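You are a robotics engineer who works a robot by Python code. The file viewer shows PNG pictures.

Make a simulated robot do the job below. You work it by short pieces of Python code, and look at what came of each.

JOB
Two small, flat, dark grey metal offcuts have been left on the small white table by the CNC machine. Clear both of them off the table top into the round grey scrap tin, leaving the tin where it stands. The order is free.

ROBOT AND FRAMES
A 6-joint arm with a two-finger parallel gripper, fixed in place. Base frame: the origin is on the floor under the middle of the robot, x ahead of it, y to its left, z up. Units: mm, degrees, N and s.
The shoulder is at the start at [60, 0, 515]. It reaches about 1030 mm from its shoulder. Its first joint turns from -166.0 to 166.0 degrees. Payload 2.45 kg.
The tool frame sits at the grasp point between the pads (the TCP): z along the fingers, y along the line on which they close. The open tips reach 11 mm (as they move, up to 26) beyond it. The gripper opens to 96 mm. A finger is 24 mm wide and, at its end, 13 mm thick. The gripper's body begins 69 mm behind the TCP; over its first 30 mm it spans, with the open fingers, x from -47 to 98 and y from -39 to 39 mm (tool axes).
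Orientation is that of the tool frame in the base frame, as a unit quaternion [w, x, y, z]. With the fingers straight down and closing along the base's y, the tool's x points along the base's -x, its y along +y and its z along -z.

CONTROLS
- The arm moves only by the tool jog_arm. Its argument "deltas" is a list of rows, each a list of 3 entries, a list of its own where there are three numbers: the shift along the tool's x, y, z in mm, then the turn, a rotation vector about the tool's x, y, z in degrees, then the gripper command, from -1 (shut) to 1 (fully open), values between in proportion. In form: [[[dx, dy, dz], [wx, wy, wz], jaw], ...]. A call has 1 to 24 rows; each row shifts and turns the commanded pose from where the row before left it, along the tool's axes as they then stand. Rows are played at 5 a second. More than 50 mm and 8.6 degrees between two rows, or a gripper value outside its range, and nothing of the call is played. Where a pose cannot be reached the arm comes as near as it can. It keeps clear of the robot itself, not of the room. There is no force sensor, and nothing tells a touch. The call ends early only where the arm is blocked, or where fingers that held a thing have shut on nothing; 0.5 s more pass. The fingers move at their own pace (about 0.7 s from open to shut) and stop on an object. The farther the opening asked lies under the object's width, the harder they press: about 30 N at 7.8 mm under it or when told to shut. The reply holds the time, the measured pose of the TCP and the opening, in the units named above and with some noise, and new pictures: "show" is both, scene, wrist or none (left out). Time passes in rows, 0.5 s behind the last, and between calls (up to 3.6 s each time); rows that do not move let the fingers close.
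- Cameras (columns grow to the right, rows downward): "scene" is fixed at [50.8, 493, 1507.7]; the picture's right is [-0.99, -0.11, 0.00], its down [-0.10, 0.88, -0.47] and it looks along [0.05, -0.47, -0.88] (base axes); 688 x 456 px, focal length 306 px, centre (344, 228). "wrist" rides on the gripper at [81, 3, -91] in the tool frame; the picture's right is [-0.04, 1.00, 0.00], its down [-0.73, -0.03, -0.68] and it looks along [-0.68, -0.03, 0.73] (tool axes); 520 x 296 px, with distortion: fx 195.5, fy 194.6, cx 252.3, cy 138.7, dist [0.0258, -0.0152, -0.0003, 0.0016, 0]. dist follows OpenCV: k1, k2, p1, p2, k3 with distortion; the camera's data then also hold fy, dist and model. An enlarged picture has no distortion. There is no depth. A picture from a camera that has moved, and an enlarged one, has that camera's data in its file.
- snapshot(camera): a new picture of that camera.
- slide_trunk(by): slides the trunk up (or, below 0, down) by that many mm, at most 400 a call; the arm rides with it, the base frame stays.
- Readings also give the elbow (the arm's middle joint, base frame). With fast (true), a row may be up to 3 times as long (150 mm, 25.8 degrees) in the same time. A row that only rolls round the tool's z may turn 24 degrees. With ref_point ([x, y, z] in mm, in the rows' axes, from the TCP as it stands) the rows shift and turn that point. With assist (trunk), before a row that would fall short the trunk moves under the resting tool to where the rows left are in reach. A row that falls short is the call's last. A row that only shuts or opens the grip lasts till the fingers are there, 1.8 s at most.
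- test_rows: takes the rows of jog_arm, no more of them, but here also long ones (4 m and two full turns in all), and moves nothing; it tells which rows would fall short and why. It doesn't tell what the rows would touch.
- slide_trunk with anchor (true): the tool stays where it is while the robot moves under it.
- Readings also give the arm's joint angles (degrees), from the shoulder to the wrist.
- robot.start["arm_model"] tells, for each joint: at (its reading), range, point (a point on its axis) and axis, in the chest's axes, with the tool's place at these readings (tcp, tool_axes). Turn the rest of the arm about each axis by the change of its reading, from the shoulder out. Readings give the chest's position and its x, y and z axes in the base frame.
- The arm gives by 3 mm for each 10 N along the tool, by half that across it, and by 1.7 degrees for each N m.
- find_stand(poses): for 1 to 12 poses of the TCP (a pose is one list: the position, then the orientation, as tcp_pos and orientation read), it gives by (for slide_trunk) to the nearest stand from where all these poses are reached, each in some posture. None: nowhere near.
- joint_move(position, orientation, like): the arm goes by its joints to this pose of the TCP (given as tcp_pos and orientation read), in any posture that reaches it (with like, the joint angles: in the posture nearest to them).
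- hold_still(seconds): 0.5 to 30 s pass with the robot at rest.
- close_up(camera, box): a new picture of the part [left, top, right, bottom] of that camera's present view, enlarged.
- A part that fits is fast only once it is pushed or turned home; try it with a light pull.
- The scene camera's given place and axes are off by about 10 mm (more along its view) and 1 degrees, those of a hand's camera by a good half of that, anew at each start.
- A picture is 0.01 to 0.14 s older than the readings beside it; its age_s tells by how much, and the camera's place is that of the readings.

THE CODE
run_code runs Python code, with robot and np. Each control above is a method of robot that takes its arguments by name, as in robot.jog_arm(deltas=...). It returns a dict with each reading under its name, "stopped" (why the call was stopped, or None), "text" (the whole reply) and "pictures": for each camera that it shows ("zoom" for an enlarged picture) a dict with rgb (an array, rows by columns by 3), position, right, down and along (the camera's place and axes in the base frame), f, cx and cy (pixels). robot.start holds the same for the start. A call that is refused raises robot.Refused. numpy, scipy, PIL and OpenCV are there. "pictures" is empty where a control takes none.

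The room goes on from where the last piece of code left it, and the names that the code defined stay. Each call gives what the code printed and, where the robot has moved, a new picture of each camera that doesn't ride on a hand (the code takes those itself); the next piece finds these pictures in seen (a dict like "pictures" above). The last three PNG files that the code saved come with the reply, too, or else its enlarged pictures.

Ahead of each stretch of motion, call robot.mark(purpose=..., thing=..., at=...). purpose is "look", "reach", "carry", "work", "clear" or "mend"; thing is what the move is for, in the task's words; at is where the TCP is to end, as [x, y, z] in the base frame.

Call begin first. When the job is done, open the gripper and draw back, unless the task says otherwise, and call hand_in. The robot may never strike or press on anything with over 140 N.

Request:
begin()

```text
The code runs in /workdir/runs/start0.
t: 0.0
tcp_pos: [368.2, -0.8, 846.6]
orientation: [0.0, 0.0, 1.0, 0.0]
width: 96.1
joint angles: [0.2, -12.8, 0.0, 87.4, 0.0, 105.3, -0.2]
elbow: [6.8, -0.9, 927.9]
trunk travel left (down, up): [-50.0, 100.0]
chest position: [-0.2, -0.7, 514.9]
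chest axes: [[1.0, 0.0, 0.0], [0.0, 1.0, -0.0001], [0.0, 0.0001, 1.0]]
at 0 s; pictures: scene
```

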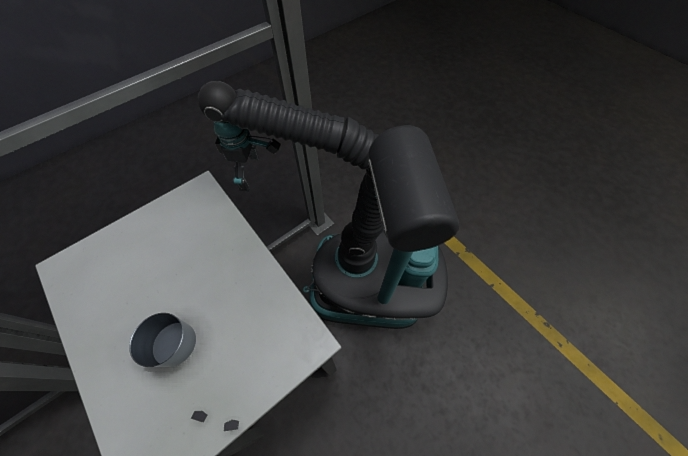

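```python
from PIL import Image
s=robot.start
for k,v in s.items():
    if k!='pictures': print(k,v)
for k,p in s['pictures'].items():
    print(k,{a:b for a,b in p.items() if a!='rgb'})
def save(p,name,scale=1):
    im=Image.fromarray(np.asarray(p['rgb']).astype(np.uint8))
    if scale!=1: im=im.resize((int(im.width*scale),int(im.height*scale)),Image.LANCZOS)
    im.save(name)
z1=robot.close_up(camera='scene',box=[170,385,270,451])
print(z1['text'])
z1=z1['pictures']['zoom'];print({a:b for a,b in z1.items() if a!='rgb'},z1['rgb'].shape)
z2=robot.close_up(camera='scene',box=[105,302,225,382])['pictures']['zoom']
w0=robot.snapshot(camera='wrist')['pictures']['wrist']
print({a:b for a,b in w0.items() if a!='rgb'})
save(z1,'z1.png');save(z2,'z2.png');save(w0,'w0.png',2)
```

```text
stopped None
text t: 0.0
tcp_pos: [368.2, -0.8, 846.6]
orientation: [0.0, 0.0, 1.0, 0.0]
width: 96.1
joint angles: [0.2, -12.8, 0.0, 87.4, 0.0, 105.3, -0.2]
elbow: [6.8, -0.9, 927.9]
trunk travel left (down, up): [-50.0, 100.0]
chest position: [-0.2, -0.7, 514.9]
chest axes: [[1.0, 0.0, 0.0], [0.0, 1.0, -0.0001], [0.0, 0.0001, 1.0]]
t 0.0
tcp_pos [368.2, -0.8, 846.6]
orientation [0.0, 0.0, 1.0, 0.0]
width 96.1
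joint angles [0.2, -12.8, 0.0, 87.4, 0.0, 105.3, -0.2]
elbow [6.8, -0.9, 927.9]
trunk travel left (down, up) [-50.0, 100.0]
chest position [-0.2, -0.7, 514.9]
chest axes [[1.0, 0.0, 0.0], [0.0, 1.0, -0.0001], [0.0, 0.0001, 1.0]]
arm_model {'at': [0.16, -12.77, 0.0, 87.45, 0.0, 105.33, -0.16], 'range': [[-164.0, 164.0], [-84.0, 118.0], [0.0, 0.0], [2.0, 147.0], [-164.0, 164.0], [-115.0, 115.0], [-172.0, 172.0]], 'point': [[60.0, 0.0, -174.9], [60.0, 0.0, 0.1], [32.4, 0.0, 121.8], [7.1, 0.1, 414.6], [115.0, -0.2, 485.7], [366.8, -0.9, 554.8], [366.8, -0.9, 484.8]], 'axis': [[0.0, 0.0001, -1.0], [0.0028, 1.0, 0.0001], [0.0, 0.0, 0.0], [0.0028, 1.0, 0.0001], [0.9644, -0.0027, 0.2643], [0.0028, 1.0, 0.0], [0.0, 0.0, -1.0]], 'slides': [False, False, False, False, False, False, False], 'tcp': [366.8, -0.9, 333.2], 'tool_axes': [[-1.0, 0.0001, 0.0], [0.0001, 1.0, 0.0], [0.0, 0.0, -1.0]]}
scene {'position': array([  50.8,  493. , 1507.7]), 'right': array([-0.9937, -0.1122,  0.    ]), 'down': array([-0.099 ,  0.8769, -0.4704]), 'along': array([ 0.0528, -0.4674, -0.8825]), 'f': 305.6, 'cx': 344.0, 'cy': 228.0, 'age_s': 0.107}
wrist {'position': array([285.4,   2.5, 938.2]), 'right': array([ 3.980e-02,  9.992e-01, -5.000e-04]), 'down': array([ 0.7326, -0.0288,  0.68  ]), 'along': array([ 0.6795, -0.0274, -0.7332]), 'f': 195.5, 'cx': 252.3, 'cy': 138.7, 'fy': 194.6, 'dist': array([ 0.0258, -0.0152, -0.0003,  0.0016,  0.    ]), 'model': 'radial', 'age_s': 0.103}
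6.88 times; it has an f, cx and cy of its own
{'position': array([  50.8,  493. , 1507.7]), 'right': array([-0.9937, -0.1122,  0.    ]), 'down': array([-0.099 ,  0.8769, -0.4704]), 'along': array([ 0.0528, -0.4674, -0.8825]), 'f': 2102.8, 'cx': 1197.1, 'cy': -1079.2, 'age_s': 0.107} (456, 688, 3)
{'position': array([285.4,   2.5, 938.2]), 'right': array([ 3.980e-02,  9.992e-01, -5.000e-04]), 'down': array([ 0.7326, -0.0288,  0.68  ]), 'along': array([ 0.6795, -0.0274, -0.7332]), 'f': 195.5, 'cx': 252.3, 'cy': 138.7, 'fy': 194.6, 'dist': array([ 0.0258, -0.0152, -0.0003,  0.0016,  0.    ]), 'model': 'radial', 'age_s': 0.103}
at 0 s; pictures: z1.png, z2.png, w0.png
```

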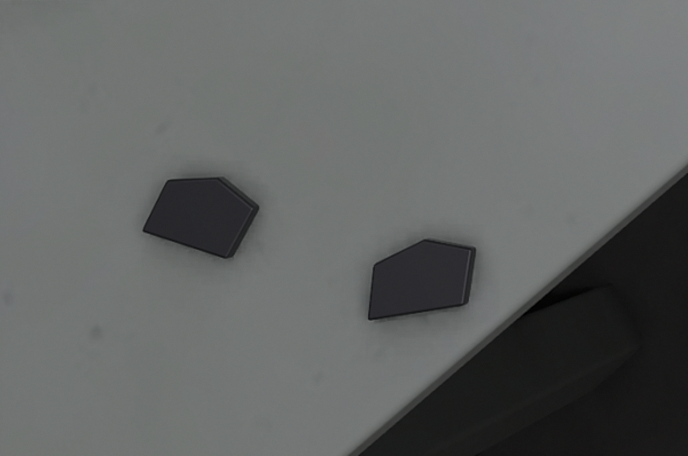

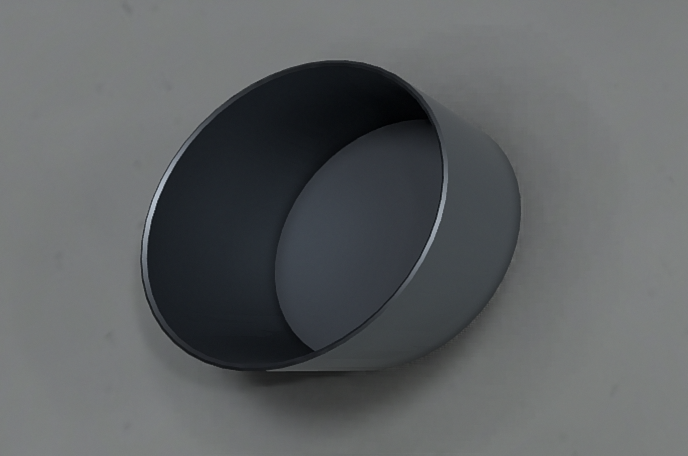

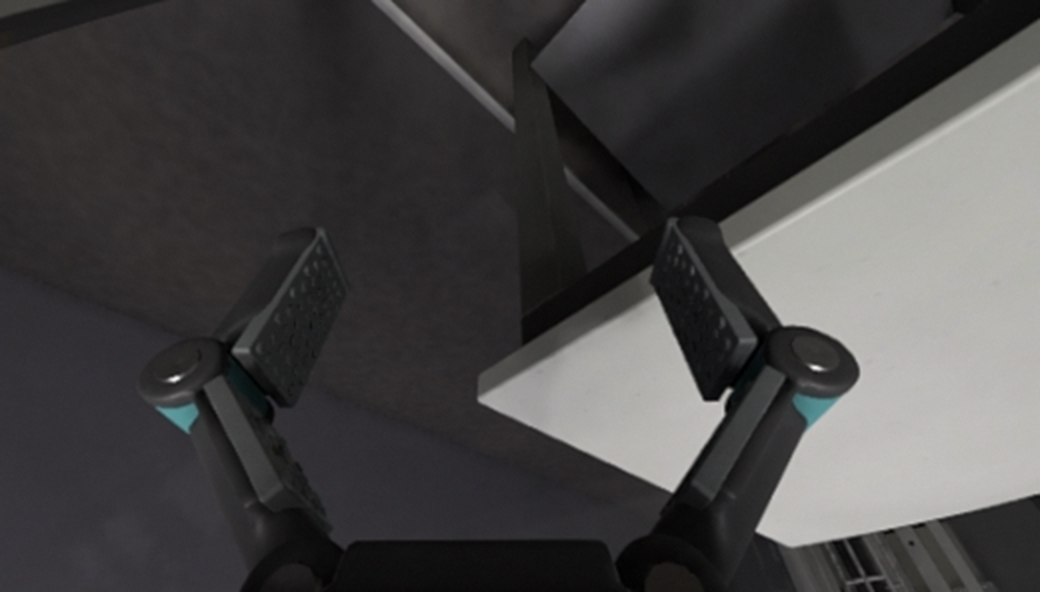

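```python
import cv2
def ray(p,u,v):
    if 'dist' in p and p.get('dist') is not None:
        K=np.array([[p['f'],0,p['cx']],[0,p.get('fy',p['f']),p['cy']],[0,0,1]])
        x,y=cv2.undistortPoints(np.array([[[u,v]]],float),K,np.array(p['dist'],float))[0,0]
    else:
        x=(u-p['cx'])/p['f'];y=(v-p['cy'])/p.get('fy',p['f'])
    d=x*np.array(p['right'])+y*np.array(p['down'])+np.array(p['along'])
    return np.array(p['position'],float),d/np.linalg.norm(d)
def onz(p,u,v,z):
    o,d=ray(p,u,v);return o+d*(z-o[2])/d[2]
def tri(rs):
    A=sum(np.eye(3)-np.outer(d,d) for o,d in rs);b=sum((np.eye(3)-np.outer(d,d))@o for o,d in rs)
    x=np.linalg.solve(A,b);return x,[np.linalg.norm(np.cross(x-o,d)) for o,d in rs]
def proj(p,X):
    X=np.atleast_2d(X)-p['position']
    c=np.stack([X@p['right'],X@p['down'],X@p['along']],1)
    K=np.array([[p['f'],0,p['cx']],[0,p.get('fy',p['f']),p['cy']],[0,0,1]])
    return cv2.projectPoints(c,np.zeros(3),np.zeros(3),K,np.array(p.get('dist',np.zeros(5)),float))[0][:,0]
sc=s['pictures']['scene']
print(tri([ray(sc,208.5,171),ray(w0,239.3,200.7)]))
print(tri([ray(sc,36,265),ray(w0,395,273.3)]))
a=robot.close_up(camera='scene',box=[160,140,275,216])['pictures']['zoom']
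b=robot.close_up(camera='wrist',box=[215,165,315,222])['pictures']['zoom']
c=robot.close_up(camera='scene',box=[280,305,395,381])['pictures']['zoom']
save(a,'a.png');save(b,'b.png');save(c,'c.png')
```

```text
(array([501.36218949, -19.69897883, 812.36134067]), [np.float64(3.6226864124520795), np.float64(3.6226864124520284)])
(array([825.48149417, 306.43760017, 814.50488622]), [np.float64(4.603307746677243), np.float64(4.603307746677172)])
at 0 s; pictures: a.png, b.png, c.png
```

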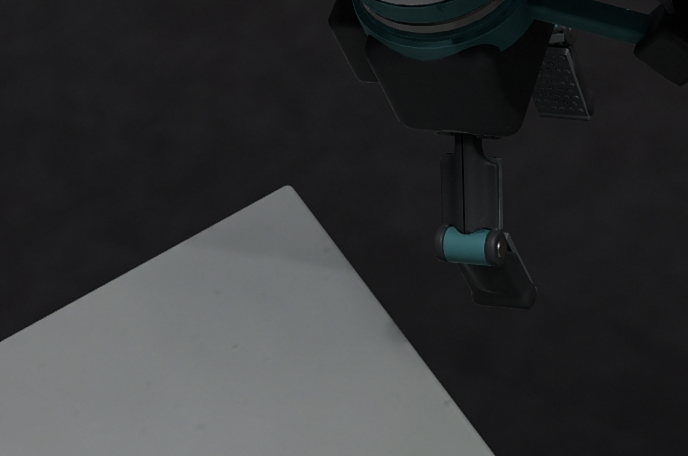

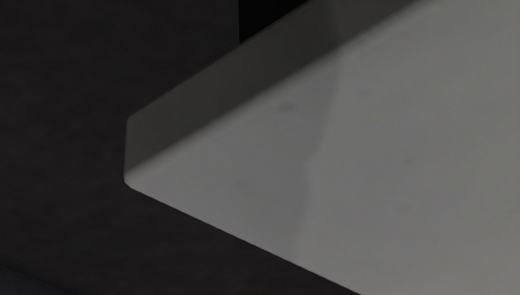

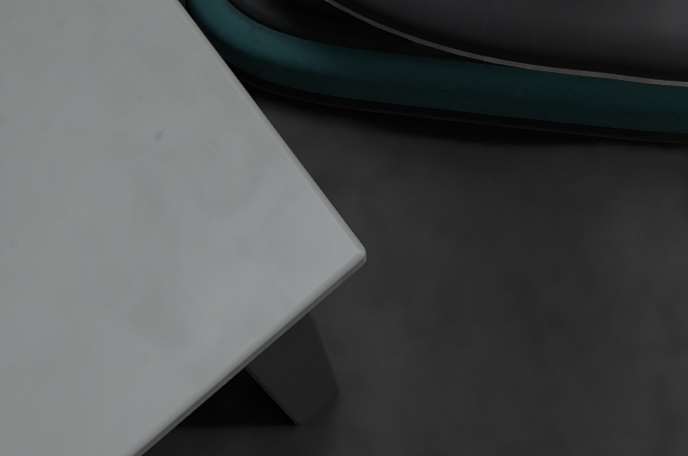

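```python
np.set_printoptions(precision=1,suppress=True)
ZT=813
for uv in [(208.5,171),(36,265),(341,347),(216,455),(101,455)]: print(uv,onz(sc,*uv,ZT))
A_px=[(166,181),(219,178.5),(253,208),(227,257),(143,231)]
B_px=[(374,265),(425,240),(471,249),(463,304),(369,319)]
for P in (A_px,B_px):
    Q=np.array([onz(z1,*p,ZT+5) for p in P]);print(Q,Q.mean(0))
    for i in range(5):
        e=Q[(i+1)%5]-Q[i];n=np.array([-e[1],e[0],0])/np.linalg.norm(e)
        print(i,round(np.linalg.norm(e),1),round(np.degrees(np.arctan2(e[1],e[0])),1),(Q-Q[i])@n,(Q-Q[i])@e/np.linalg.norm(e))
rim=[(335,60),(270,74),(210,113),(165,174),(141,255),(160,327),(240,370),(320,354),(395,295),(437,230),(448,175),(432,110),(385,70)]
from scipy.optimize import least_squares
def circ(Q):
    r=least_squares(lambda p:np.hypot(Q[:,0]-p[0],Q[:,1]-p[1])-p[2],[*Q[:,:2].mean(0),50]);return r.x,np.abs(r.fun).max()
for h in (50,60,70,80): print(h,circ(np.array([onz(z2,*p,ZT+h) for p in rim])))
base=[(497,143),(515,175),(521,210),(513,255),(485,305),(440,347),(400,365)]
print(circ(np.array([onz(z2,*p,ZT) for p in base])))
print(proj(a,[[368.2,-0.8+48,835.6],[368.2+12,-0.8+61,835.6],[368.2-12,-0.8+61,835.6],[368.2-12,-0.8-48,835.6],[368.2+12,-0.8-48,835.6]]))
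```

```text
(208.5, 171) [498.2 -15.  813. ]
(36, 265) [821.6 309.5 813. ]
(341, 347) [ 66.4 411.6 813. ]
(216, 455) [273.8 623.2 813. ]
(101, 455) [484.7 647.1 813. ]
[[335.5 560.  818. ]
 [320.9 557.8 818. ]
 [309.1 563.6 818. ]
 [312.5 575.7 818. ]
 [337.8 572.3 818. ]] [323.2 565.9 818. ]
0 14.8 -171.2 [  0.   -0.   -7.6 -19.  -11.8] [ 0.  14.8 25.6 20.4 -4.1]
1 13.2 153.8 [ -8.5   0.   -0.  -12.4 -20.6] [-12.1   0.   13.2  15.4  -8.7]
2 12.6 74.2 [-26.4 -12.9   0.    0.  -25.2] [ 3.8 -2.4  0.  12.6 16.3]
3 25.5 -7.5 [-12.5 -16.7 -12.4   0.   -0. ] [24.9 10.6 -1.8  0.  25.5]
4 12.5 -100.5 [ -0.  -14.  -26.6 -25.5   0. ] [12.5 17.4 13.9  1.4  0. ]
[[271.4 572.9 818. ]
 [259.  565.6 818. ]
 [245.7 566.2 818. ]
 [244.4 579.  818. ]
 [269.1 585.2 818. ]] [257.9 573.8 818. ]
0 14.4 -149.4 [  0.   -0.   -7.3 -19.  -11.8] [ 0.  14.4 25.5 20.2 -4.3]
1 13.3 177.3 [ -7.9   0.   -0.  -12.7 -20.1] [-12.    0.   13.3  15.3  -9.1]
2 12.8 95.9 [-26.2 -13.2   0.    0.  -25.2] [ 4.  -2.   0.  12.8 16.5]
3 25.5 14.2 [-12.5 -16.6 -12.7   0.    0. ] [24.7 10.9 -1.9  0.  25.5]
4 12.6 -79.3 [  0.  -13.5 -26.5 -25.4   0. ] [12.6 17.5 14.4  1.6  0. ]
50 (array([434.5, 443.2,  51.7]), np.float64(0.8249318630685565))
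60 (array([428.5, 444. ,  50.9]), np.float64(0.8121362702434141))
70 (array([422.6, 444.8,  50.1]), np.float64(0.799340677577753))
80 (array([416.6, 445.5,  49.3]), np.float64(0.7865450849084965))
(array([422.3, 445.2,  45.5]), np.float64(0.18452653975001))
[[507.8 289.8]
 [473.7 311.2]
 [526.4 316.2]
 [586.3 126. ]
 [536.6 121.6]]
at 0 s; pictures: none, as the robot has not moved
```

```python
fl=robot.close_up(camera='wrist',box=[60,105,236,205])['pictures']['zoom']
fr=robot.close_up(camera='wrist',box=[270,103,446,203])['pictures']['zoom']
def saveg(p,name,scale=2,g=0.6):
    im=(255*(np.asarray(p['rgb'])/255.)**g).astype(np.uint8)
    im=Image.fromarray(im);im=im.resize((int(im.width*scale),int(im.height*scale)),Image.LANCZOS);im.save(name)
saveg(fl,'fl.png');saveg(fr,'fr.png')
for p in (fl,fr): print({a:b for a,b in p.items() if a!='rgb'})
from scipy.spatial.transform import Rotation as Rot
def Rq(q): return Rot.from_quat([q[1],q[2],q[3],q[0]])
T0=np.array(s['tcp_pos']);R0=Rq(s['orientation'])
print(2*proj(fl,T0+R0.apply([[12,-48,11],[-12,-48,11]])))
print(2*proj(fr,T0+R0.apply([[12,48,11],[-12,48,11]])))
zb=robot.close_up(camera='scene',box=[185,400,245,440])['pictures']['zoom'];saveg(zb,'zb.png',1.5,0.7)
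```

```text
{'position': array([285.4,   2.5, 938.2]), 'right': array([ 0.,  1., -0.]), 'down': array([ 0.7, -0. ,  0.7]), 'along': array([ 0.7, -0. , -0.7]), 'f': 575.8, 'cx': 565.6, 'cy': 99.5, 'age_s': 0.103}
{'position': array([285.4,   2.5, 938.2]), 'right': array([ 0.,  1., -0.]), 'down': array([ 0.7, -0. ,  0.7]), 'along': array([ 0.7, -0. , -0.7]), 'f': 576.3, 'cx': -47.3, 'cy': 105.4, 'age_s': 0.103}
[[684.5  47.4]
 [743.9 208.5]]
[[354.1  29.7]
 [309.2 197.4]]
at 0 s; pictures: fl.png, fr.png, zb.png
```

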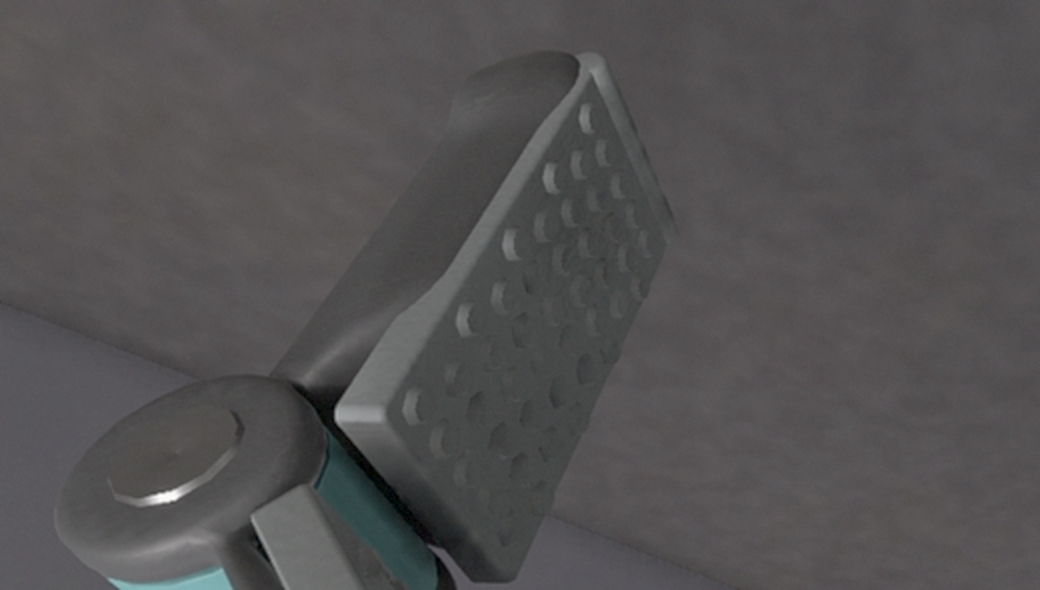

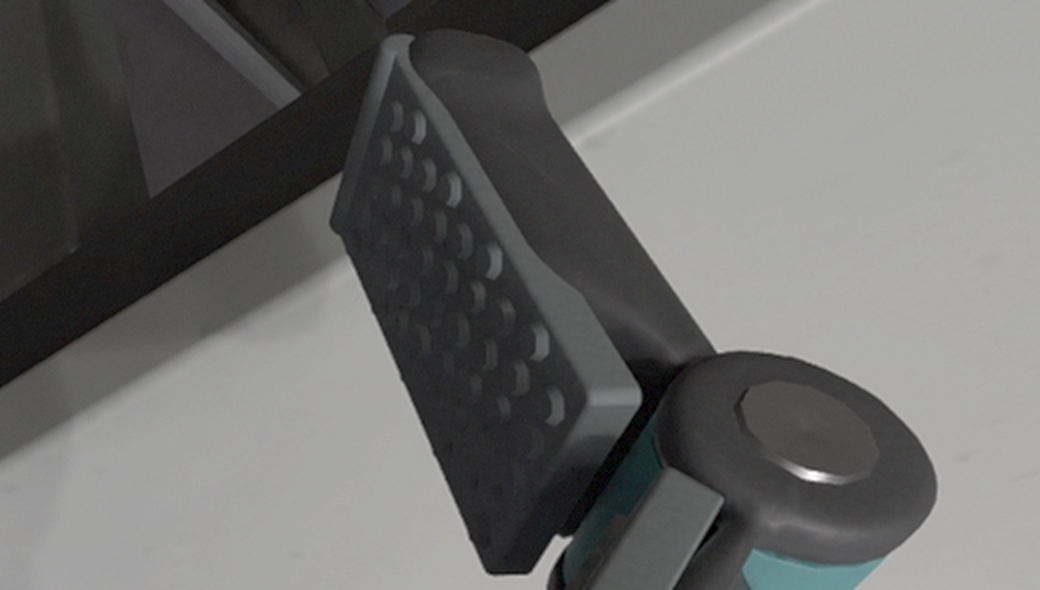

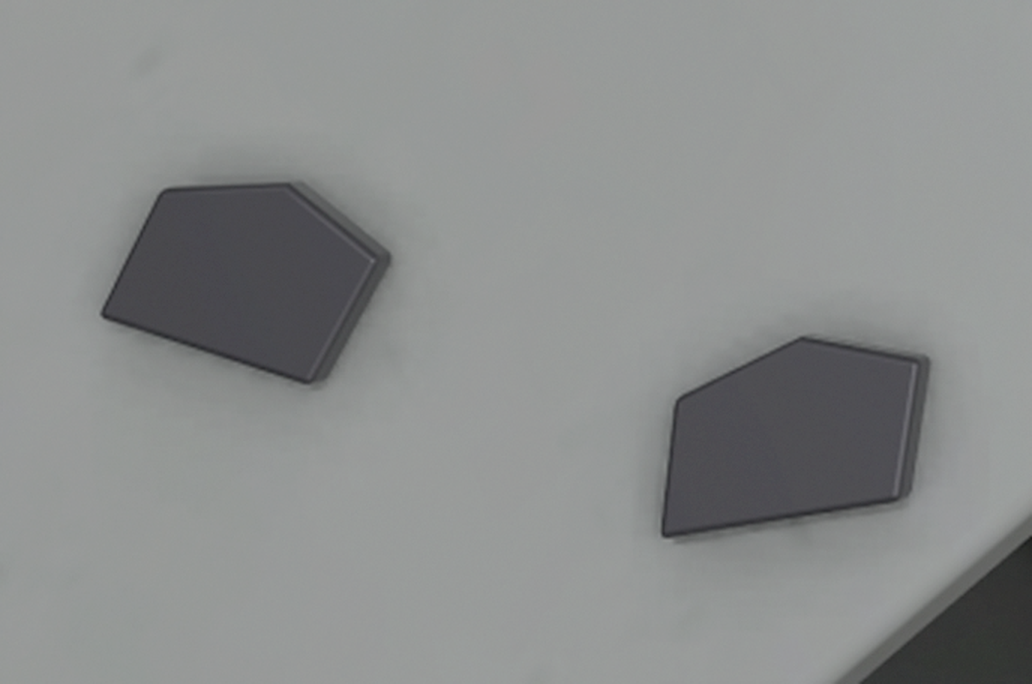

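```python
L=[(600,57),(676,228),(386,418),(514,580)];Rr=[(388,42),(331,226),(586,400),(488,572)]
def pair(pl,pr,l,r,Rt,T,w,sc_=2):
    o,d1=ray(pl,l[0]/sc_,l[1]/sc_);o,d2=ray(pr,r[0]/sc_,r[1]/sc_)
    o=Rt.inv().apply(o-T);d1=Rt.inv().apply(d1);d2=Rt.inv().apply(d2)
    t=np.linalg.lstsq(np.stack([-d1,d2],1),[0,w,0],rcond=None)[0]
    return o+t[0]*d1,o+t[1]*d2
for w in (96,98,100):
    print(w)
    for l,r in zip(L,Rr): print(pair(fl,fr,l,r,R0,T0,w))
def Ryaw(y): return Rot.from_euler('z',y,degrees=True)*Rq([0,0,1,0])
def q_of(R):
    q=R.as_quat();return [q[3],q[0],q[1],q[2]]
def rows_from(P0,Ra,poses):
    rows=[];p=np.array(P0,float);R=Ra
    for P,Rn,j in poses:
        rows.append([[float(x) for x in R.inv().apply(np.array(P)-p)],[float(x) for x in (R.inv()*Rn).as_rotvec(degrees=True)],float(j)])
        p=np.array(P,float);R=Rn
    return rows
for yaw in (-7.5,77):
    print(robot.test_rows(deltas=rows_from(T0,R0,[([350,80,930],Ryaw(yaw*.2),0),([300,540,940],Ryaw(yaw),0),([323,566,839],Ryaw(yaw),0),([323,566,940],Ryaw(yaw),0),([422,445,940],Ryaw(yaw),0),([422,445,860],Ryaw(yaw),0)]))['text'])
```

```text
96
(array([ 19.9, -50.1,  -1.6]), array([19.4, 45.9, -1.9]))
(array([ -3.7, -50.3,  -0.8]), array([-4.6, 45.6, -1.7]))
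(array([ 20.3, -50.2, -44. ]), array([ 20.1,  45.8, -44.3]))
(array([ -1.3, -50.2, -44.1]), array([ -1.5,  45.8, -44.4]))
98
(array([ 18.6, -51.3,   0.3]), array([18.1, 46.7, -0. ]))
(array([ -5.5, -51.5,   1. ]), array([-6.4, 46.5,  0.2]))
(array([ 19. , -51.4, -43.1]), array([ 18.8,  46.6, -43.3]))
(array([ -3.1, -51.3, -43.1]), array([ -3.2,  46.7, -43.4]))
100
(array([ 17.3, -52.4,   2.2]), array([16.7, 47.6,  1.8]))
(array([ -7.3, -52.6,   2.9]), array([-8.2, 47.4,  2.1]))
(array([ 17.7, -52.5, -42.1]), array([ 17.5,  47.5, -42.3]))
(array([ -4.9, -52.4, -42.2]), array([ -5. ,  47.6, -42.4]))
would fall short: row 1, 2, 3, 4, 5, 6 (row 1: joint 5 at its end (1 is at the shoulder); short by 27.0 mm and 0.0 degrees; the last pose is in reach with the trunk moved by 100.0 mm; with assist the robot looks for a place from which the rows are in reach)
would fall short: row 1, 2, 3, 4, 5, 6 (row 1: joint 5 at its end (1 is at the shoulder); short by 27.0 mm and 4.0 degrees; the last pose is in reach with the trunk moved by 100.0 mm; with assist the robot looks for a place from which the rows are in reach)
at 0 s; pictures: scene
```

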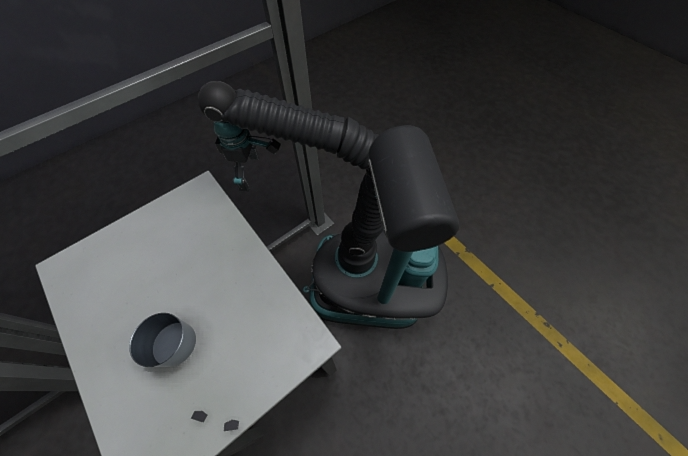

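```python
dcam=np.array([-7,2.3,11.])
w0c=dict(w0);w0c['position']=w0['position']+R0.apply(dcam)
print(tri([ray(sc,208.5,171),ray(w0c,239.3,200.7)]))
print(tri([ray(sc,36,265),ray(w0c,395,273.3)]))
for z in (900,920,940):
    print(z,robot.find_stand(poses=[[323,566,z]+q_of(Ryaw(77)),[323,566,825]+q_of(Ryaw(77)),[258,574,z]+q_of(Ryaw(98)),[428,445,z]+q_of(Ryaw(77))])['text'])
am=s['arm_model']
def fk(q,chest=np.array([-0.2,-0.7,514.9])):
    R=Rot.identity();t=np.zeros(3);pts=[]
    for i in range(7):
        ax=np.array(am['axis'][i]);p=np.array(am['point'][i]);pts.append(R.apply(p)+t+chest)
        if np.linalg.norm(ax)<.5: continue
        Ri=Rot.from_rotvec(ax/np.linalg.norm(ax)*(q[i]-am['at'][i]),degrees=True)
        t=t+R.apply(p-Ri.apply(p));R=R*Ri
    return R.apply(am['tcp'])+t+chest,R*Rot.from_matrix(np.array(am['tool_axes']).T),np.array(pts)
def ik(P,R,cz=614.9):
    ch=np.array([-0.2,-0.7,cz])
    def f(q):
        p,r,_=fk(q,ch);return np.r_[p-P,300*(r.inv()*R).as_rotvec(),q[2]]
    q0=np.array(am['at']);q0[0]=-np.degrees(np.arctan2(P[1],P[0]-60))
    r=least_squares(f,q0);return r.x,round(r.cost,2)
for P in ([368,0,946],[345,150,940],[330,300,930],[323,500,920],[323,566,920],[323,566,826],[428,445,930],[428,445,850]): print(P,ik(np.array(P,float),Ryaw(77)))
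```

```text
(array([501.4, -18.7, 808.2]), [np.float64(0.20310452827434042), np.float64(0.20310452827422018)])
(array([831.9, 306.2, 805.7]), [np.float64(1.889651609020213), np.float64(1.889651609020158)])
900 by: None
920 by: None
940 by: None
[368, 0, 946] (array([ -0.1, -12.7,  -0. ,  87.7,  -0. , 105. , -76.9]), np.float64(0.0))
[345, 150, 940] (array([-27.9, -11.1,   0. ,  87.3,   0. , 103.8, -49.1]), np.float64(0.0))
[330, 300, 930] (array([-48.1,  -0.3,  -0. ,  78.1,   0. , 102.2, -28.9]), np.float64(0.0))
[323, 500, 920] (array([-62.3,  26.2,   0. ,  43.5,   0. , 110.3, -14.7]), np.float64(0.0))
[323, 566, 920] (array([-65.1,  44.2,   0. ,  11.5,   0. , 123.3, -11.9]), np.float64(66.23))
[323, 566, 826] (array([-65.1,  31.6,   0. ,  49.6,   0. ,  98.9, -11.9]), np.float64(0.0))
[428, 445, 930] (array([-50.4,  30.9,  -0. ,  33.8,   0. , 115.3, -26.6]), np.float64(0.0))
[428, 445, 850] (array([-50.4,  23.6,  -0. ,  58.7,   0. ,  97.7, -26.6]), np.float64(0.0))
at 0 s; pictures: scene
```

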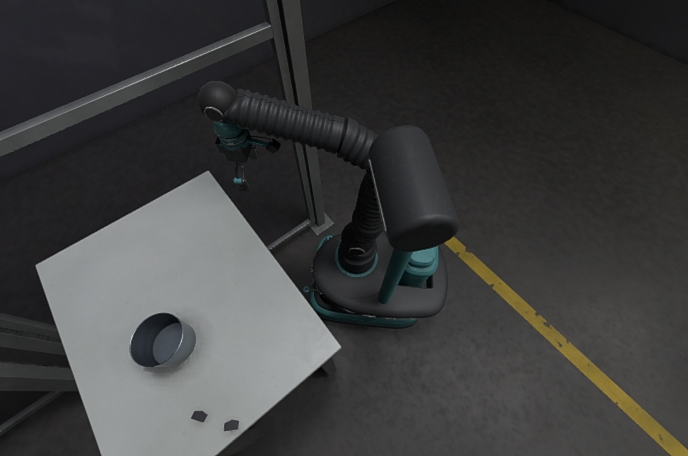

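```python
robot.mark(purpose='reach',thing='first metal offcut',at=[325,566,833])
r=robot.slide_trunk(by=100);print(r['text'])
views=[]
def wshot():
    r=robot.snapshot(camera='wrist');p=r['pictures']['wrist'];return p,r
w1,r1=wshot();print(r1['text'],r1.keys());save(w1,'w1.png',2)
def onplane_tool(p,u,v,Rt,T,ax,val):
    o,d=ray(p,u,v);o=Rt.inv().apply(o-T)+dcam;d=Rt.inv().apply(d);return o+d*(val-o[ax])/d[ax]
for uv in [(175,455),(57,510)]: print(onplane_tool(fl,uv[0]/2,uv[1]/2,R0,T0,0,14))
for uv in [(810,430),(935,490)]: print(onplane_tool(fr,uv[0]/2,uv[1]/2,R0,T0,0,14))
for uv in [(292,578),(672,578),(243,580),(720,580)]: print(onplane_tool(w0,uv[0]/2,uv[1]/2,R0,T0,0,14))
```

```text
t: 1.8
tcp_pos: [368.0, -1.4, 947.0]
orientation: [0.0, 0.0, 1.0, 0.0]
width: 96.1
joint angles: [0.1, -12.8, 0.0, 87.6, 0.0, 105.2, -0.1]
elbow: [7.2, -0.4, 1033.4]
trunk travel left (down, up): [-150.0, 0.0]
chest position: [1.1, 0.4, 616.0]
chest axes: [[1.0, 0.0, 0.0], [0.0, 1.0, -0.0001], [0.0, 0.0001, 1.0]]
taken dict_keys(['stopped', 'text', 'taken', 'pictures'])
[ 14.  -60.3 -36.2]
[ 14.  -65.5 -40.2]
[ 14.   60.2 -36.7]
[ 14.   65.  -41.2]
[ 14.  -24.3 -69.8]
[ 14.   23.9 -70.1]
[ 14.  -30.6 -70. ]
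[ 14.   29.7 -70.3]
at 2 s; pictures: scene, w1.png
```

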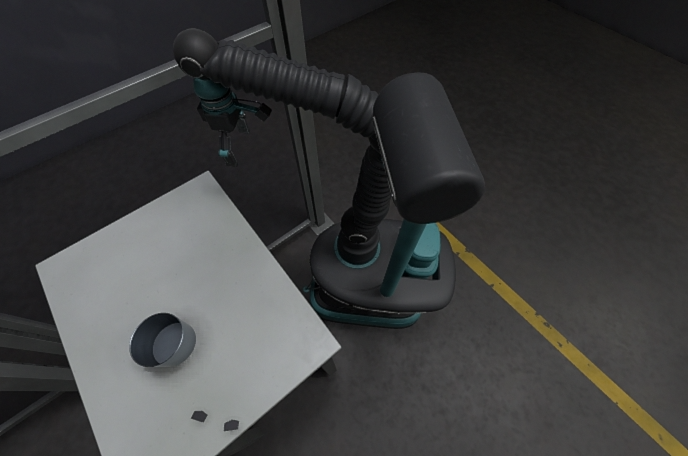

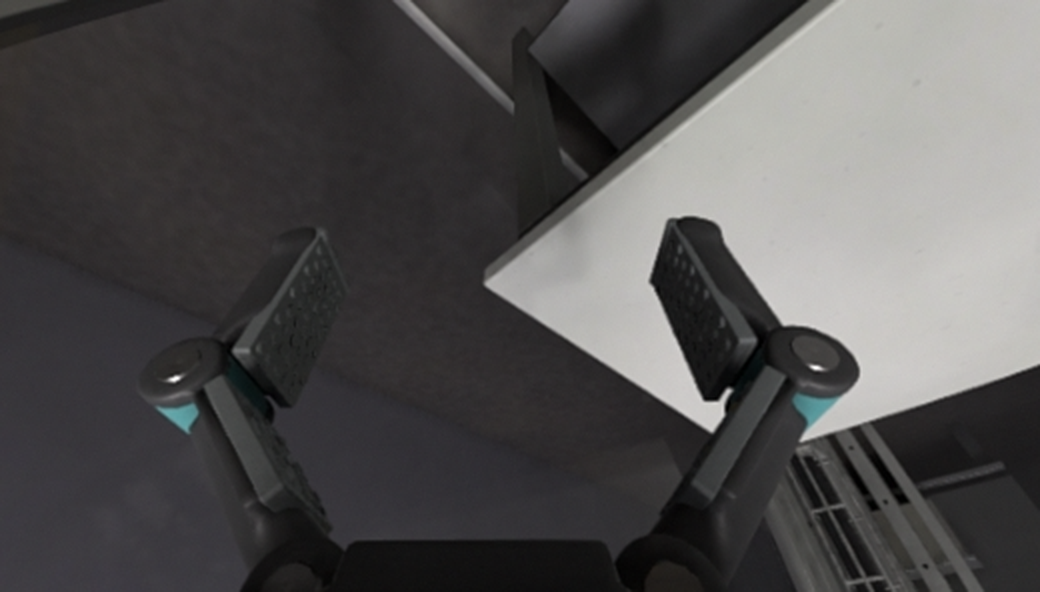

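```python
T1=np.array(r['tcp_pos']);R1=Rq(r['orientation'])
b1=robot.close_up(camera='wrist',box=[215,112,315,169])['pictures']['zoom']
cur={'P':T1.copy(),'R':R1,'j':1.0}
def jaw(w): return w/48-1
def ease(n):
    t=np.arange(1,n+1)/n;return t*t*(3-2*t)
def trap(n,a=3):
    v=np.minimum(np.minimum(np.arange(1,n+1),np.arange(n,0,-1)),a).astype(float);return np.cumsum(v)/v.sum()
def line(P,R,j,n,a=3):
    dR=(cur['R'].inv()*R).as_rotvec()
    return [(cur['P']+(np.array(P)-cur['P'])*t,cur['R']*Rot.from_rotvec(dR*t),cur['j']+(j-cur['j'])*t) for t in trap(n,a)]
def play(poses,show=None):
    rows=rows_from(cur['P'],cur['R'],poses)
    r=robot.jog_arm(deltas=rows,**({'show':show} if show else {}))
    cur.update(P=np.array(poses[-1][0],float),R=poses[-1][1],j=poses[-1][2])
    print(r['text']);print('cmd',cur['P'],'rot err',(cur['R'].inv()*Rq(r['orientation'])).as_rotvec(degrees=True))
    return r
def test(poses):
    t=robot.test_rows(deltas=rows_from(cur['P'],cur['R'],poses))['text'];print(t);return t
poses=line([320,495,905],Ryaw(77),jaw(44),14)
t=test(poses)
if 'would fall short: row' not in t:
    r2=play(poses,'wrist');w2=r2['pictures']['wrist'];save(w2,'w2.png',2)
```

```text
every row is in reach
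t: 5.2
tcp_pos: [320.7, 496.7, 907.5]
orientation: [0.0, -0.623, 0.782, 0.0]
width: 45.4
joint angles: [-62.2, 23.5, 0.0, 50.1, 0.0, 106.4, -14.8]
elbow: [152.3, 178.8, 981.1]
joints allow a turn about the tool's z of: [180.0, -150.0]
trunk travel left (down, up): [-150.0, 0.0]
chest position: [1.1, 0.5, 616.0]
chest axes: [[1.0, 0.0, 0.0], [0.0, 1.0, -0.0003], [0.0, 0.0003, 1.0]]
cmd [320. 495. 905.] rot err [ 0.   0.  -0.1]
at 5 s; pictures: scene, w2.png
```

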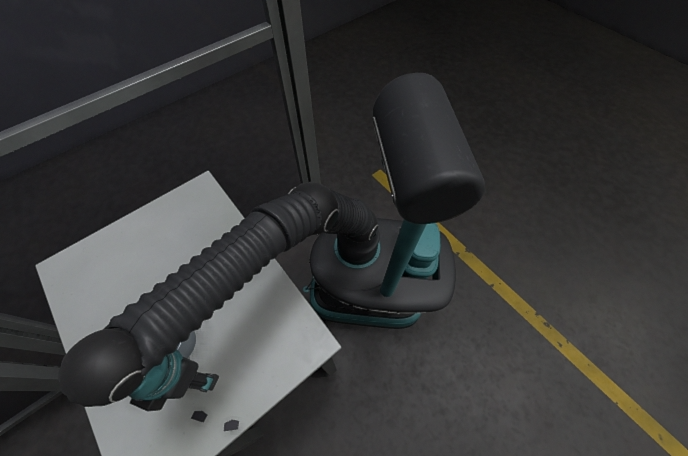

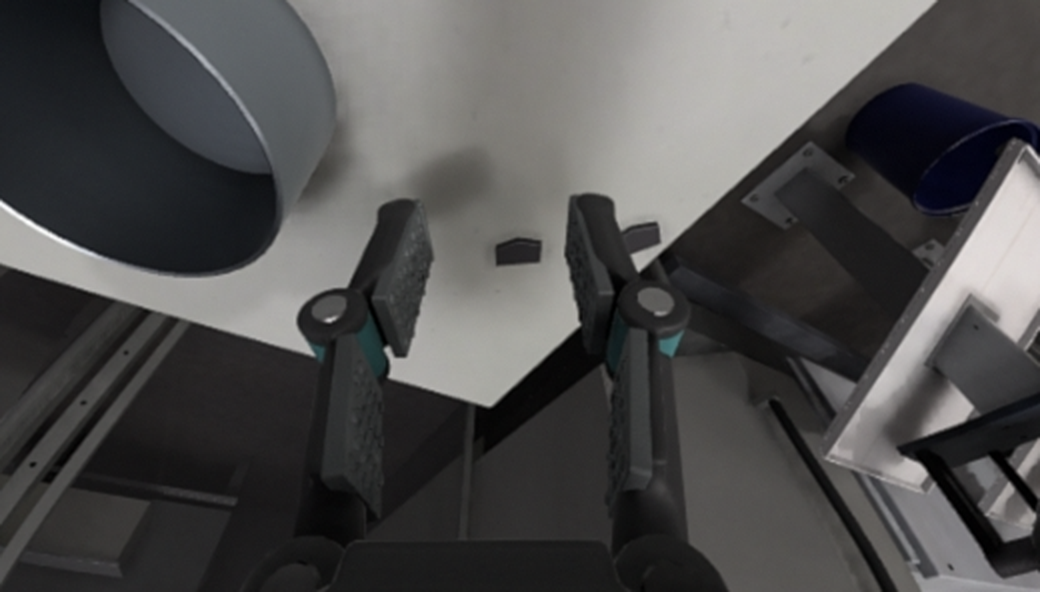

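```python
def wz(box): return robot.close_up(camera='wrist',box=box)['pictures']['zoom']
def sz(box): return robot.close_up(camera='scene',box=box)['pictures']['zoom']
o2=wz([240,92,340,149]);f2=wz([170,90,340,187]);g2=sz([160,360,275,436])
saveg(o2,'o2.png');saveg(f2,'f2.png');saveg(g2,'g2.png',1.5)
print(w2['position'],o2['position'],f2['position'])
```

```text
[299.6 417.8 996.3] [299.6 417.8 996.3] [299.6 417.8 996.3]
at 5 s; pictures: o2.png, f2.png, g2.png
```

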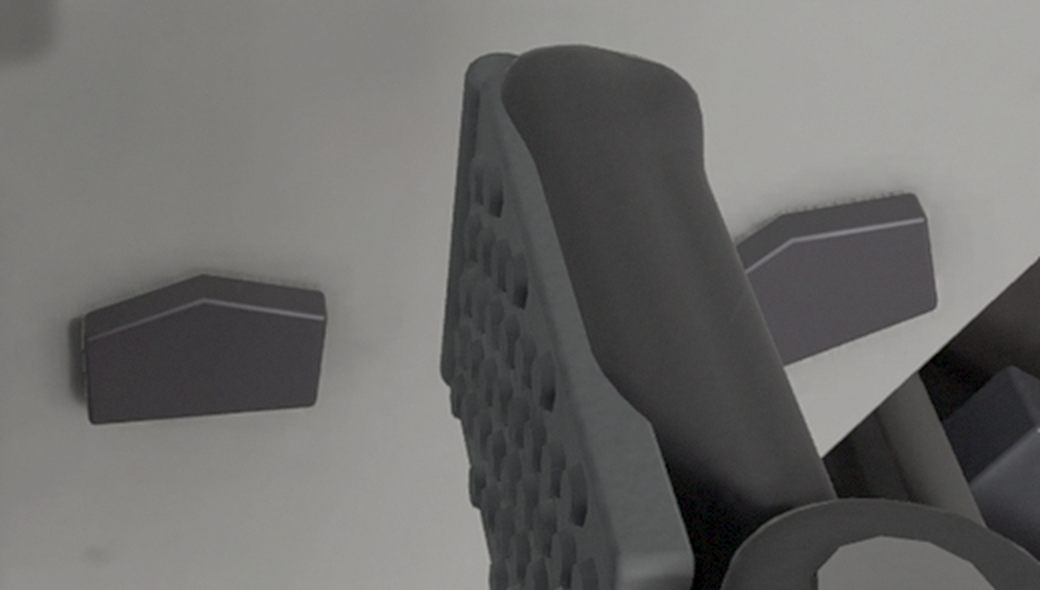

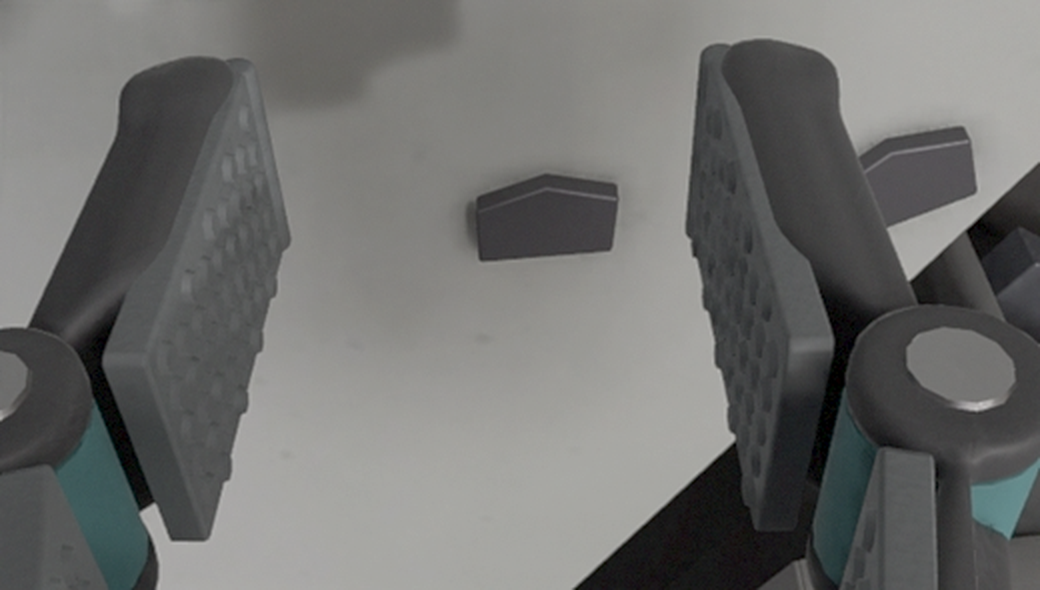

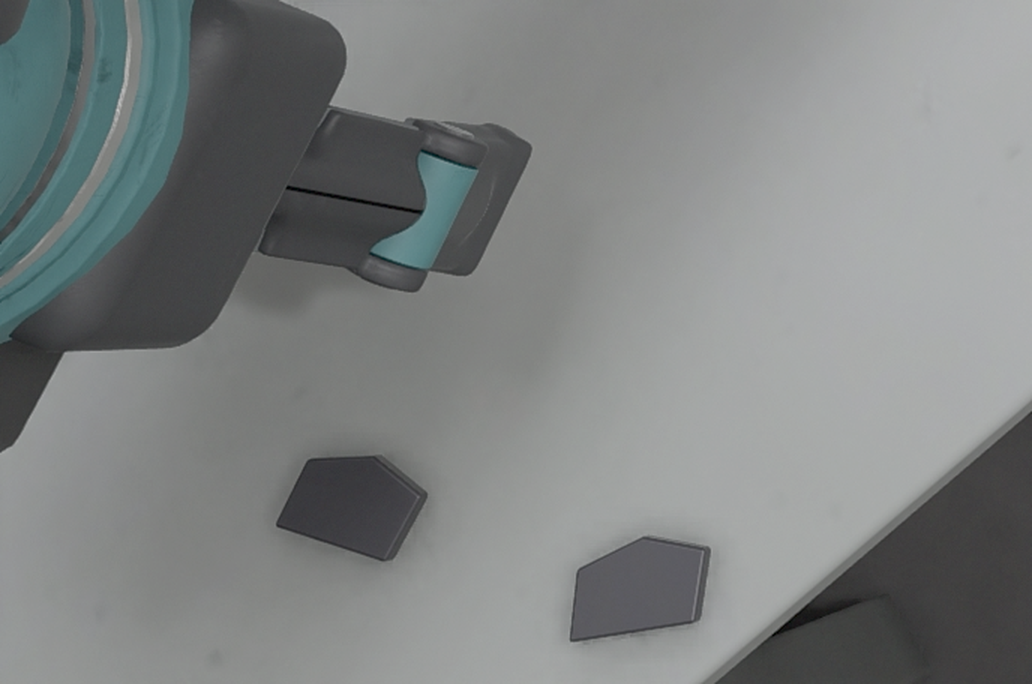

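```python
CAMT=np.array([81,3,-91.])
Rc_t=R0.inv().as_matrix()@np.stack([w0['right'],w0['down'],w0['along']],1)
def tool_of(p):
    R=Rot.from_matrix(np.stack([p['right'],p['down'],p['along']],1)@np.linalg.inv(Rc_t));return p['position']-R.apply(CAMT),R
for p in (w0,w1,w2): print(tool_of(p)[0])
def nrm(p,u,v,k):
    o,d=ray(p,(u+.5)/k-.5,(v+.5)/k-.5);c=np.linalg.solve(np.stack([p['right'],p['down'],p['along']],1),d);return c[:2]/c[2]
stops={0:(w0,s),1:(w1,r),2:(w2,r2)}
obs=[] # (cam, stop, name, xy, sigma)
def add(cam,st,name,p,uv,k,sig): obs.append((cam,st,name,nrm(p,*uv,k),sig/(p['f']*k)))
add('s',0,'C1',a,(290,183),1,2);add('s',0,'C2',sc,(35.5,265),1,.7);add('s',0,'C3',c,(364,254),1,3)
add('w',0,'C1',b,(122,183),1,2);add('w',0,'C2',w0,(790,547),2,2);add('w',1,'C1',w1,(484,284),2,1.5);add('w',1,'C2',w1,(760,456),2,12)
for i,uv in enumerate([(162,189),(290,183),(377,259),(309,383),(100,316)]): add('s',0,'A%d'%i,zb,uv,1.5,3)
for i,uv in enumerate([(677,400),(802,337),(918,361),(898,499),(662,537)]): add('s',0,'B%d'%i,zb,uv,1.5,3)
for i,uv in enumerate([(87,340),(204,300),(326,318),(316,406),(90,424)]): add('w',2,'A%d'%i,o2,uv,2,2)
for i,uv in zip((1,2,3),[(793,241),(927,219),(938,309)]): add('w',2,'B%d'%i,o2,uv,2,2)
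add('w',2,'a1',o2,(203,274),2,2);add('w',2,'a2',o2,(325,291),2,2);add('w',2,'b2',o2,(917,192),2,2)
for i in range(4):
    add('w',0,'FL%d'%i,fl,L[i],2,4);add('w',0,'FR%d'%i,fr,Rr[i],2,4)
for i,(l,rr) in enumerate(zip([(250,61),(291,243),(146,364),(209,541)],[(703,48),(686,233),(789,344),(754,530)])):
    add('w',2,'FL%d'%i,f2,l,2,4);add('w',2,'FR%d'%i,f2,rr,2,4)
add('s',0,'KR',a,(470,246),1,3);add('s',2,'KR',g2,(420,206),1.5,6)
add('w',0,'kL',fl,(175,455),2,4);add('w',0,'kR',fr,(808,430),2,4);add('w',2,'kR',f2,(961,366),2,4)
def ztip(w): return 26-49+np.sqrt(49**2-(w/2-12.7)**2)
print(ztip(96),ztip(45.4),ztip(26))
def solve(verbose=True):
    ns=len(stops)
    names=['sp','sr','wp','wr','zt','th','C','A','B','F','K','n','dw']
    x0=dict(sp=np.zeros(3),sr=np.zeros(3),wp=dcam.copy(),wr=np.zeros(3),zt=np.array([807.]),th=np.array([5.]),C=np.array([501,-19,832,306,66,411.]),
      A=np.array([onz(z1,*p,812)[:2] for p in A_px]).ravel(),B=np.array([onz(z1,*p,812)[:2] for p in B_px]).ravel(),F=np.array([12,11,.5,1,43.,0]),K=np.array([14,12,47.]),n=np.zeros(6*ns),dw=np.zeros(2*ns))
    idx={};k=0
    for n_ in names: idx[n_]=slice(k,k+len(x0[n_]));k+=len(x0[n_])
    Rs0=np.stack([sc['right'],sc['down'],sc['along']],1)
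    tl={k:tool_of(v[0]) for k,v in stops.items()}
    def f(x):
        g={n_:x[idx[n_]] for n_ in names};res=[]
        Rs=Rs0@Rot.from_rotvec(g['sr'],degrees=True).as_matrix();ps=sc['position']+Rs0@g['sp']
        Rw=Rc_t@Rot.from_rotvec(g['wr'],degrees=True).as_matrix();pw=CAMT+g['wp']
        TT={st:(tl[st][0]+g['n'][6*st:6*st+3],(tl[st][1]*Rot.from_rotvec(g['n'][6*st+3:6*st+6],degrees=True)).as_matrix()) for st in stops}
        for cam,st,nm,xy,sig in obs:
            T,R=TT[st];w=stops[st][1]['width']+g['dw'][2*st];zt_=ztip(w)+g['dw'][2*st+1]
            if nm[0]=='C': i=int(nm[1])-1;X=np.r_[g['C'][2*i:2*i+2],g['zt']]
            elif nm[0] in 'ABab': i=int(nm[1]);X=np.r_[g[nm[0].upper()][2*i:2*i+2],g['zt']+(g['th'] if nm[0] in 'AB' else 0)]
            elif nm[0]=='F':
                i=int(nm[2]);sy=-1 if nm[1]=='L' else 1;F=g['F']
                X=T+R@np.array([(1,-1)[i%2]*F[i//2],sy*(w/2+F[2+i//2]),zt_+F[5]-(F[4] if i>1 else 0)])
            else:
                sy=-1 if nm[1]=='L' else 1;K=g['K'];X=T+R@np.array([K[0] if nm[0]=='k' else 0,sy*(w/2+K[1]),zt_-K[2]])
            cc=Rs.T@(X-ps) if cam=='s' else Rw.T@(R.T@(X-T)-pw)
            res+=list((cc[:2]/cc[2]-xy)/sig)
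        res+=list(g['sp']/[7,7,12])+list(g['sr']/.7)+list(Rc_t.T@g['wp']/[4,4,8])+list(g['wr']/.5)
        res+=list((g['F']-[12,11,.5,1,43,-.3])/[.5,2,.7,1,5,.5])+list((g['K']-[14,12,47])/4)+list(g['n']/np.tile([.8,.8,.8,.12,.12,.12],ns))+list(g['dw']/np.tile([.4,.4],ns))
        C=g['C'].reshape(3,2);e1=C[1]-C[0];e2=C[2]-C[0];res.append(e1@e2/np.linalg.norm(e1)/np.linalg.norm(e2)/.003)
        return np.array(res)
    o=least_squares(f,np.concatenate([x0[n_] for n_ in names]),loss='soft_l1',f_scale=2)
    sd=np.sqrt(np.diag(np.linalg.inv(o.jac.T@o.jac)))
    g={n_:o.x[idx[n_]] for n_ in names}
    if verbose:
        print('cost',o.cost)
        for n_ in names: print(n_,g[n_],'+-',sd[idx[n_]][:6])
        for i,ob in enumerate(obs):
            if np.abs(o.fun[2*i:2*i+2]).max()>2: print(ob[:3],o.fun[2*i:2*i+2])
    return g
g=solve()
```

```text
[366.4  -0.5 847.2]
[366.4  -0.7 946.6]
[320.7 496.2 905.4]
10.983966807893403 24.968739820845826 25.999081624046788
cost 9.420472359480616
sp [-4.   3.1  7.5] +- [3.3 4.3 2.8]
sr [0.1 0.1 0.4] +- [0.3 0.3 0.2]
wp [-4.7  2.5 10.3] +- [0.7 0.5 1. ]
wr [-0.1  0.1 -0.2] +- [0.2 0.2 0.1]
zt [808.4] +- [1.6]
th [4.6] +- [0.3]
C [499.8 -19.5 825.1 304.   71.5 411.4] +- [1.9 1.  3.1 2.2 1.7 1.6]
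A [339.9 556.7 326.1 554.6 313.8 560.5 317.5 572.7 342.9 568.9] +- [1.  1.4 1.  1.4 1.  1.4]
B [276.4 570.  264.3 562.9 250.6 563.7 249.5 576.4 274.3 582.6] +- [1.  1.4 1.  1.4 1.  1.4]
F [12.1 11.4  0.5  1.7 42.1 -0.4] +- [0.2 0.2 0.3 0.3 0.4 0.5]
K [13.4 13.2 46.7] +- [0.7 0.6 0.8]
n [-0.1 -0.1 -0.2 -0.   0.   0.   0.1  0.1  0.  -0.  -0.   0.  -0.   0.
  0.2  0.  -0.  -0. ] +- [0.7 0.7 0.7 0.1 0.1 0.1]
dw [ 0.1 -0.1 -0.  -0.   0.   0. ] +- [0.3 0.3 0.4 0.4 0.3 0.3]
at 5 s; pictures: none, as the robot has not moved
```

```python
def bez(ctrl,R,j,n,a=2):
    from math import comb
    C=np.array([cur['P']]+[np.array(c_,float) for c_ in ctrl]);m=len(C)-1
    u=np.linspace(0,1,400);B=sum(comb(m,i)*((1-u)**(m-i)*u**i)[:,None]*C[i] for i in range(m+1))
    sl=np.r_[0,np.cumsum(np.linalg.norm(np.diff(B,axis=0),axis=1))];sl/=sl[-1]
    dR=(cur['R'].inv()*R).as_rotvec()
    return [(np.array([np.interp(t,sl,B[:,k]) for k in range(3)]),cur['R']*Rot.from_rotvec(dR*t),cur['j']+(j-cur['j'])*t) for t in trap(n,a)]
robot.mark(purpose='reach',thing='first metal offcut',at=[328,564,835])
poses=bez([[328,563.5,885],[328,563.5,853]],Ryaw(75),jaw(44),6)
t=test(poses)
if 'every row' in t:
    r3=play(poses,'wrist');w3=r3['pictures']['wrist'];save(w3,'w3.png',2)
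    f3=wz([170,85,340,182]);o3=wz([200,75,300,132]);saveg(o3,'o3.png');saveg(f3,'f3.png')
    print(tool_of(w3)[0],tool_of(o3)[0])
```

```text
every row is in reach
t: 6.9
tcp_pos: [326.4, 563.6, 853.0]
orientation: [-0.001, -0.61, 0.792, -0.001]
width: 45.4
joint angles: [-64.7, 33.0, 0.0, 42.7, -0.1, 104.3, -10.5]
elbow: [170.8, 234.8, 943.6]
joints allow a turn about the tool's z of: [180.0, -160.0]
trunk travel left (down, up): [-150.0, 0.0]
chest position: [1.1, 0.5, 616.0]
chest axes: [[1.0, 0.0, 0.0], [0.0, 1.0, -0.0004], [0.0, 0.0004, 1.0]]
cmd [328.  563.5 853. ] rot err [ 0.   0.2 -0.2]
[326.2 563.2 851.1] [326.2 563.2 851.1]
at 7 s; pictures: scene, w3.png, o3.png, f3.png
```

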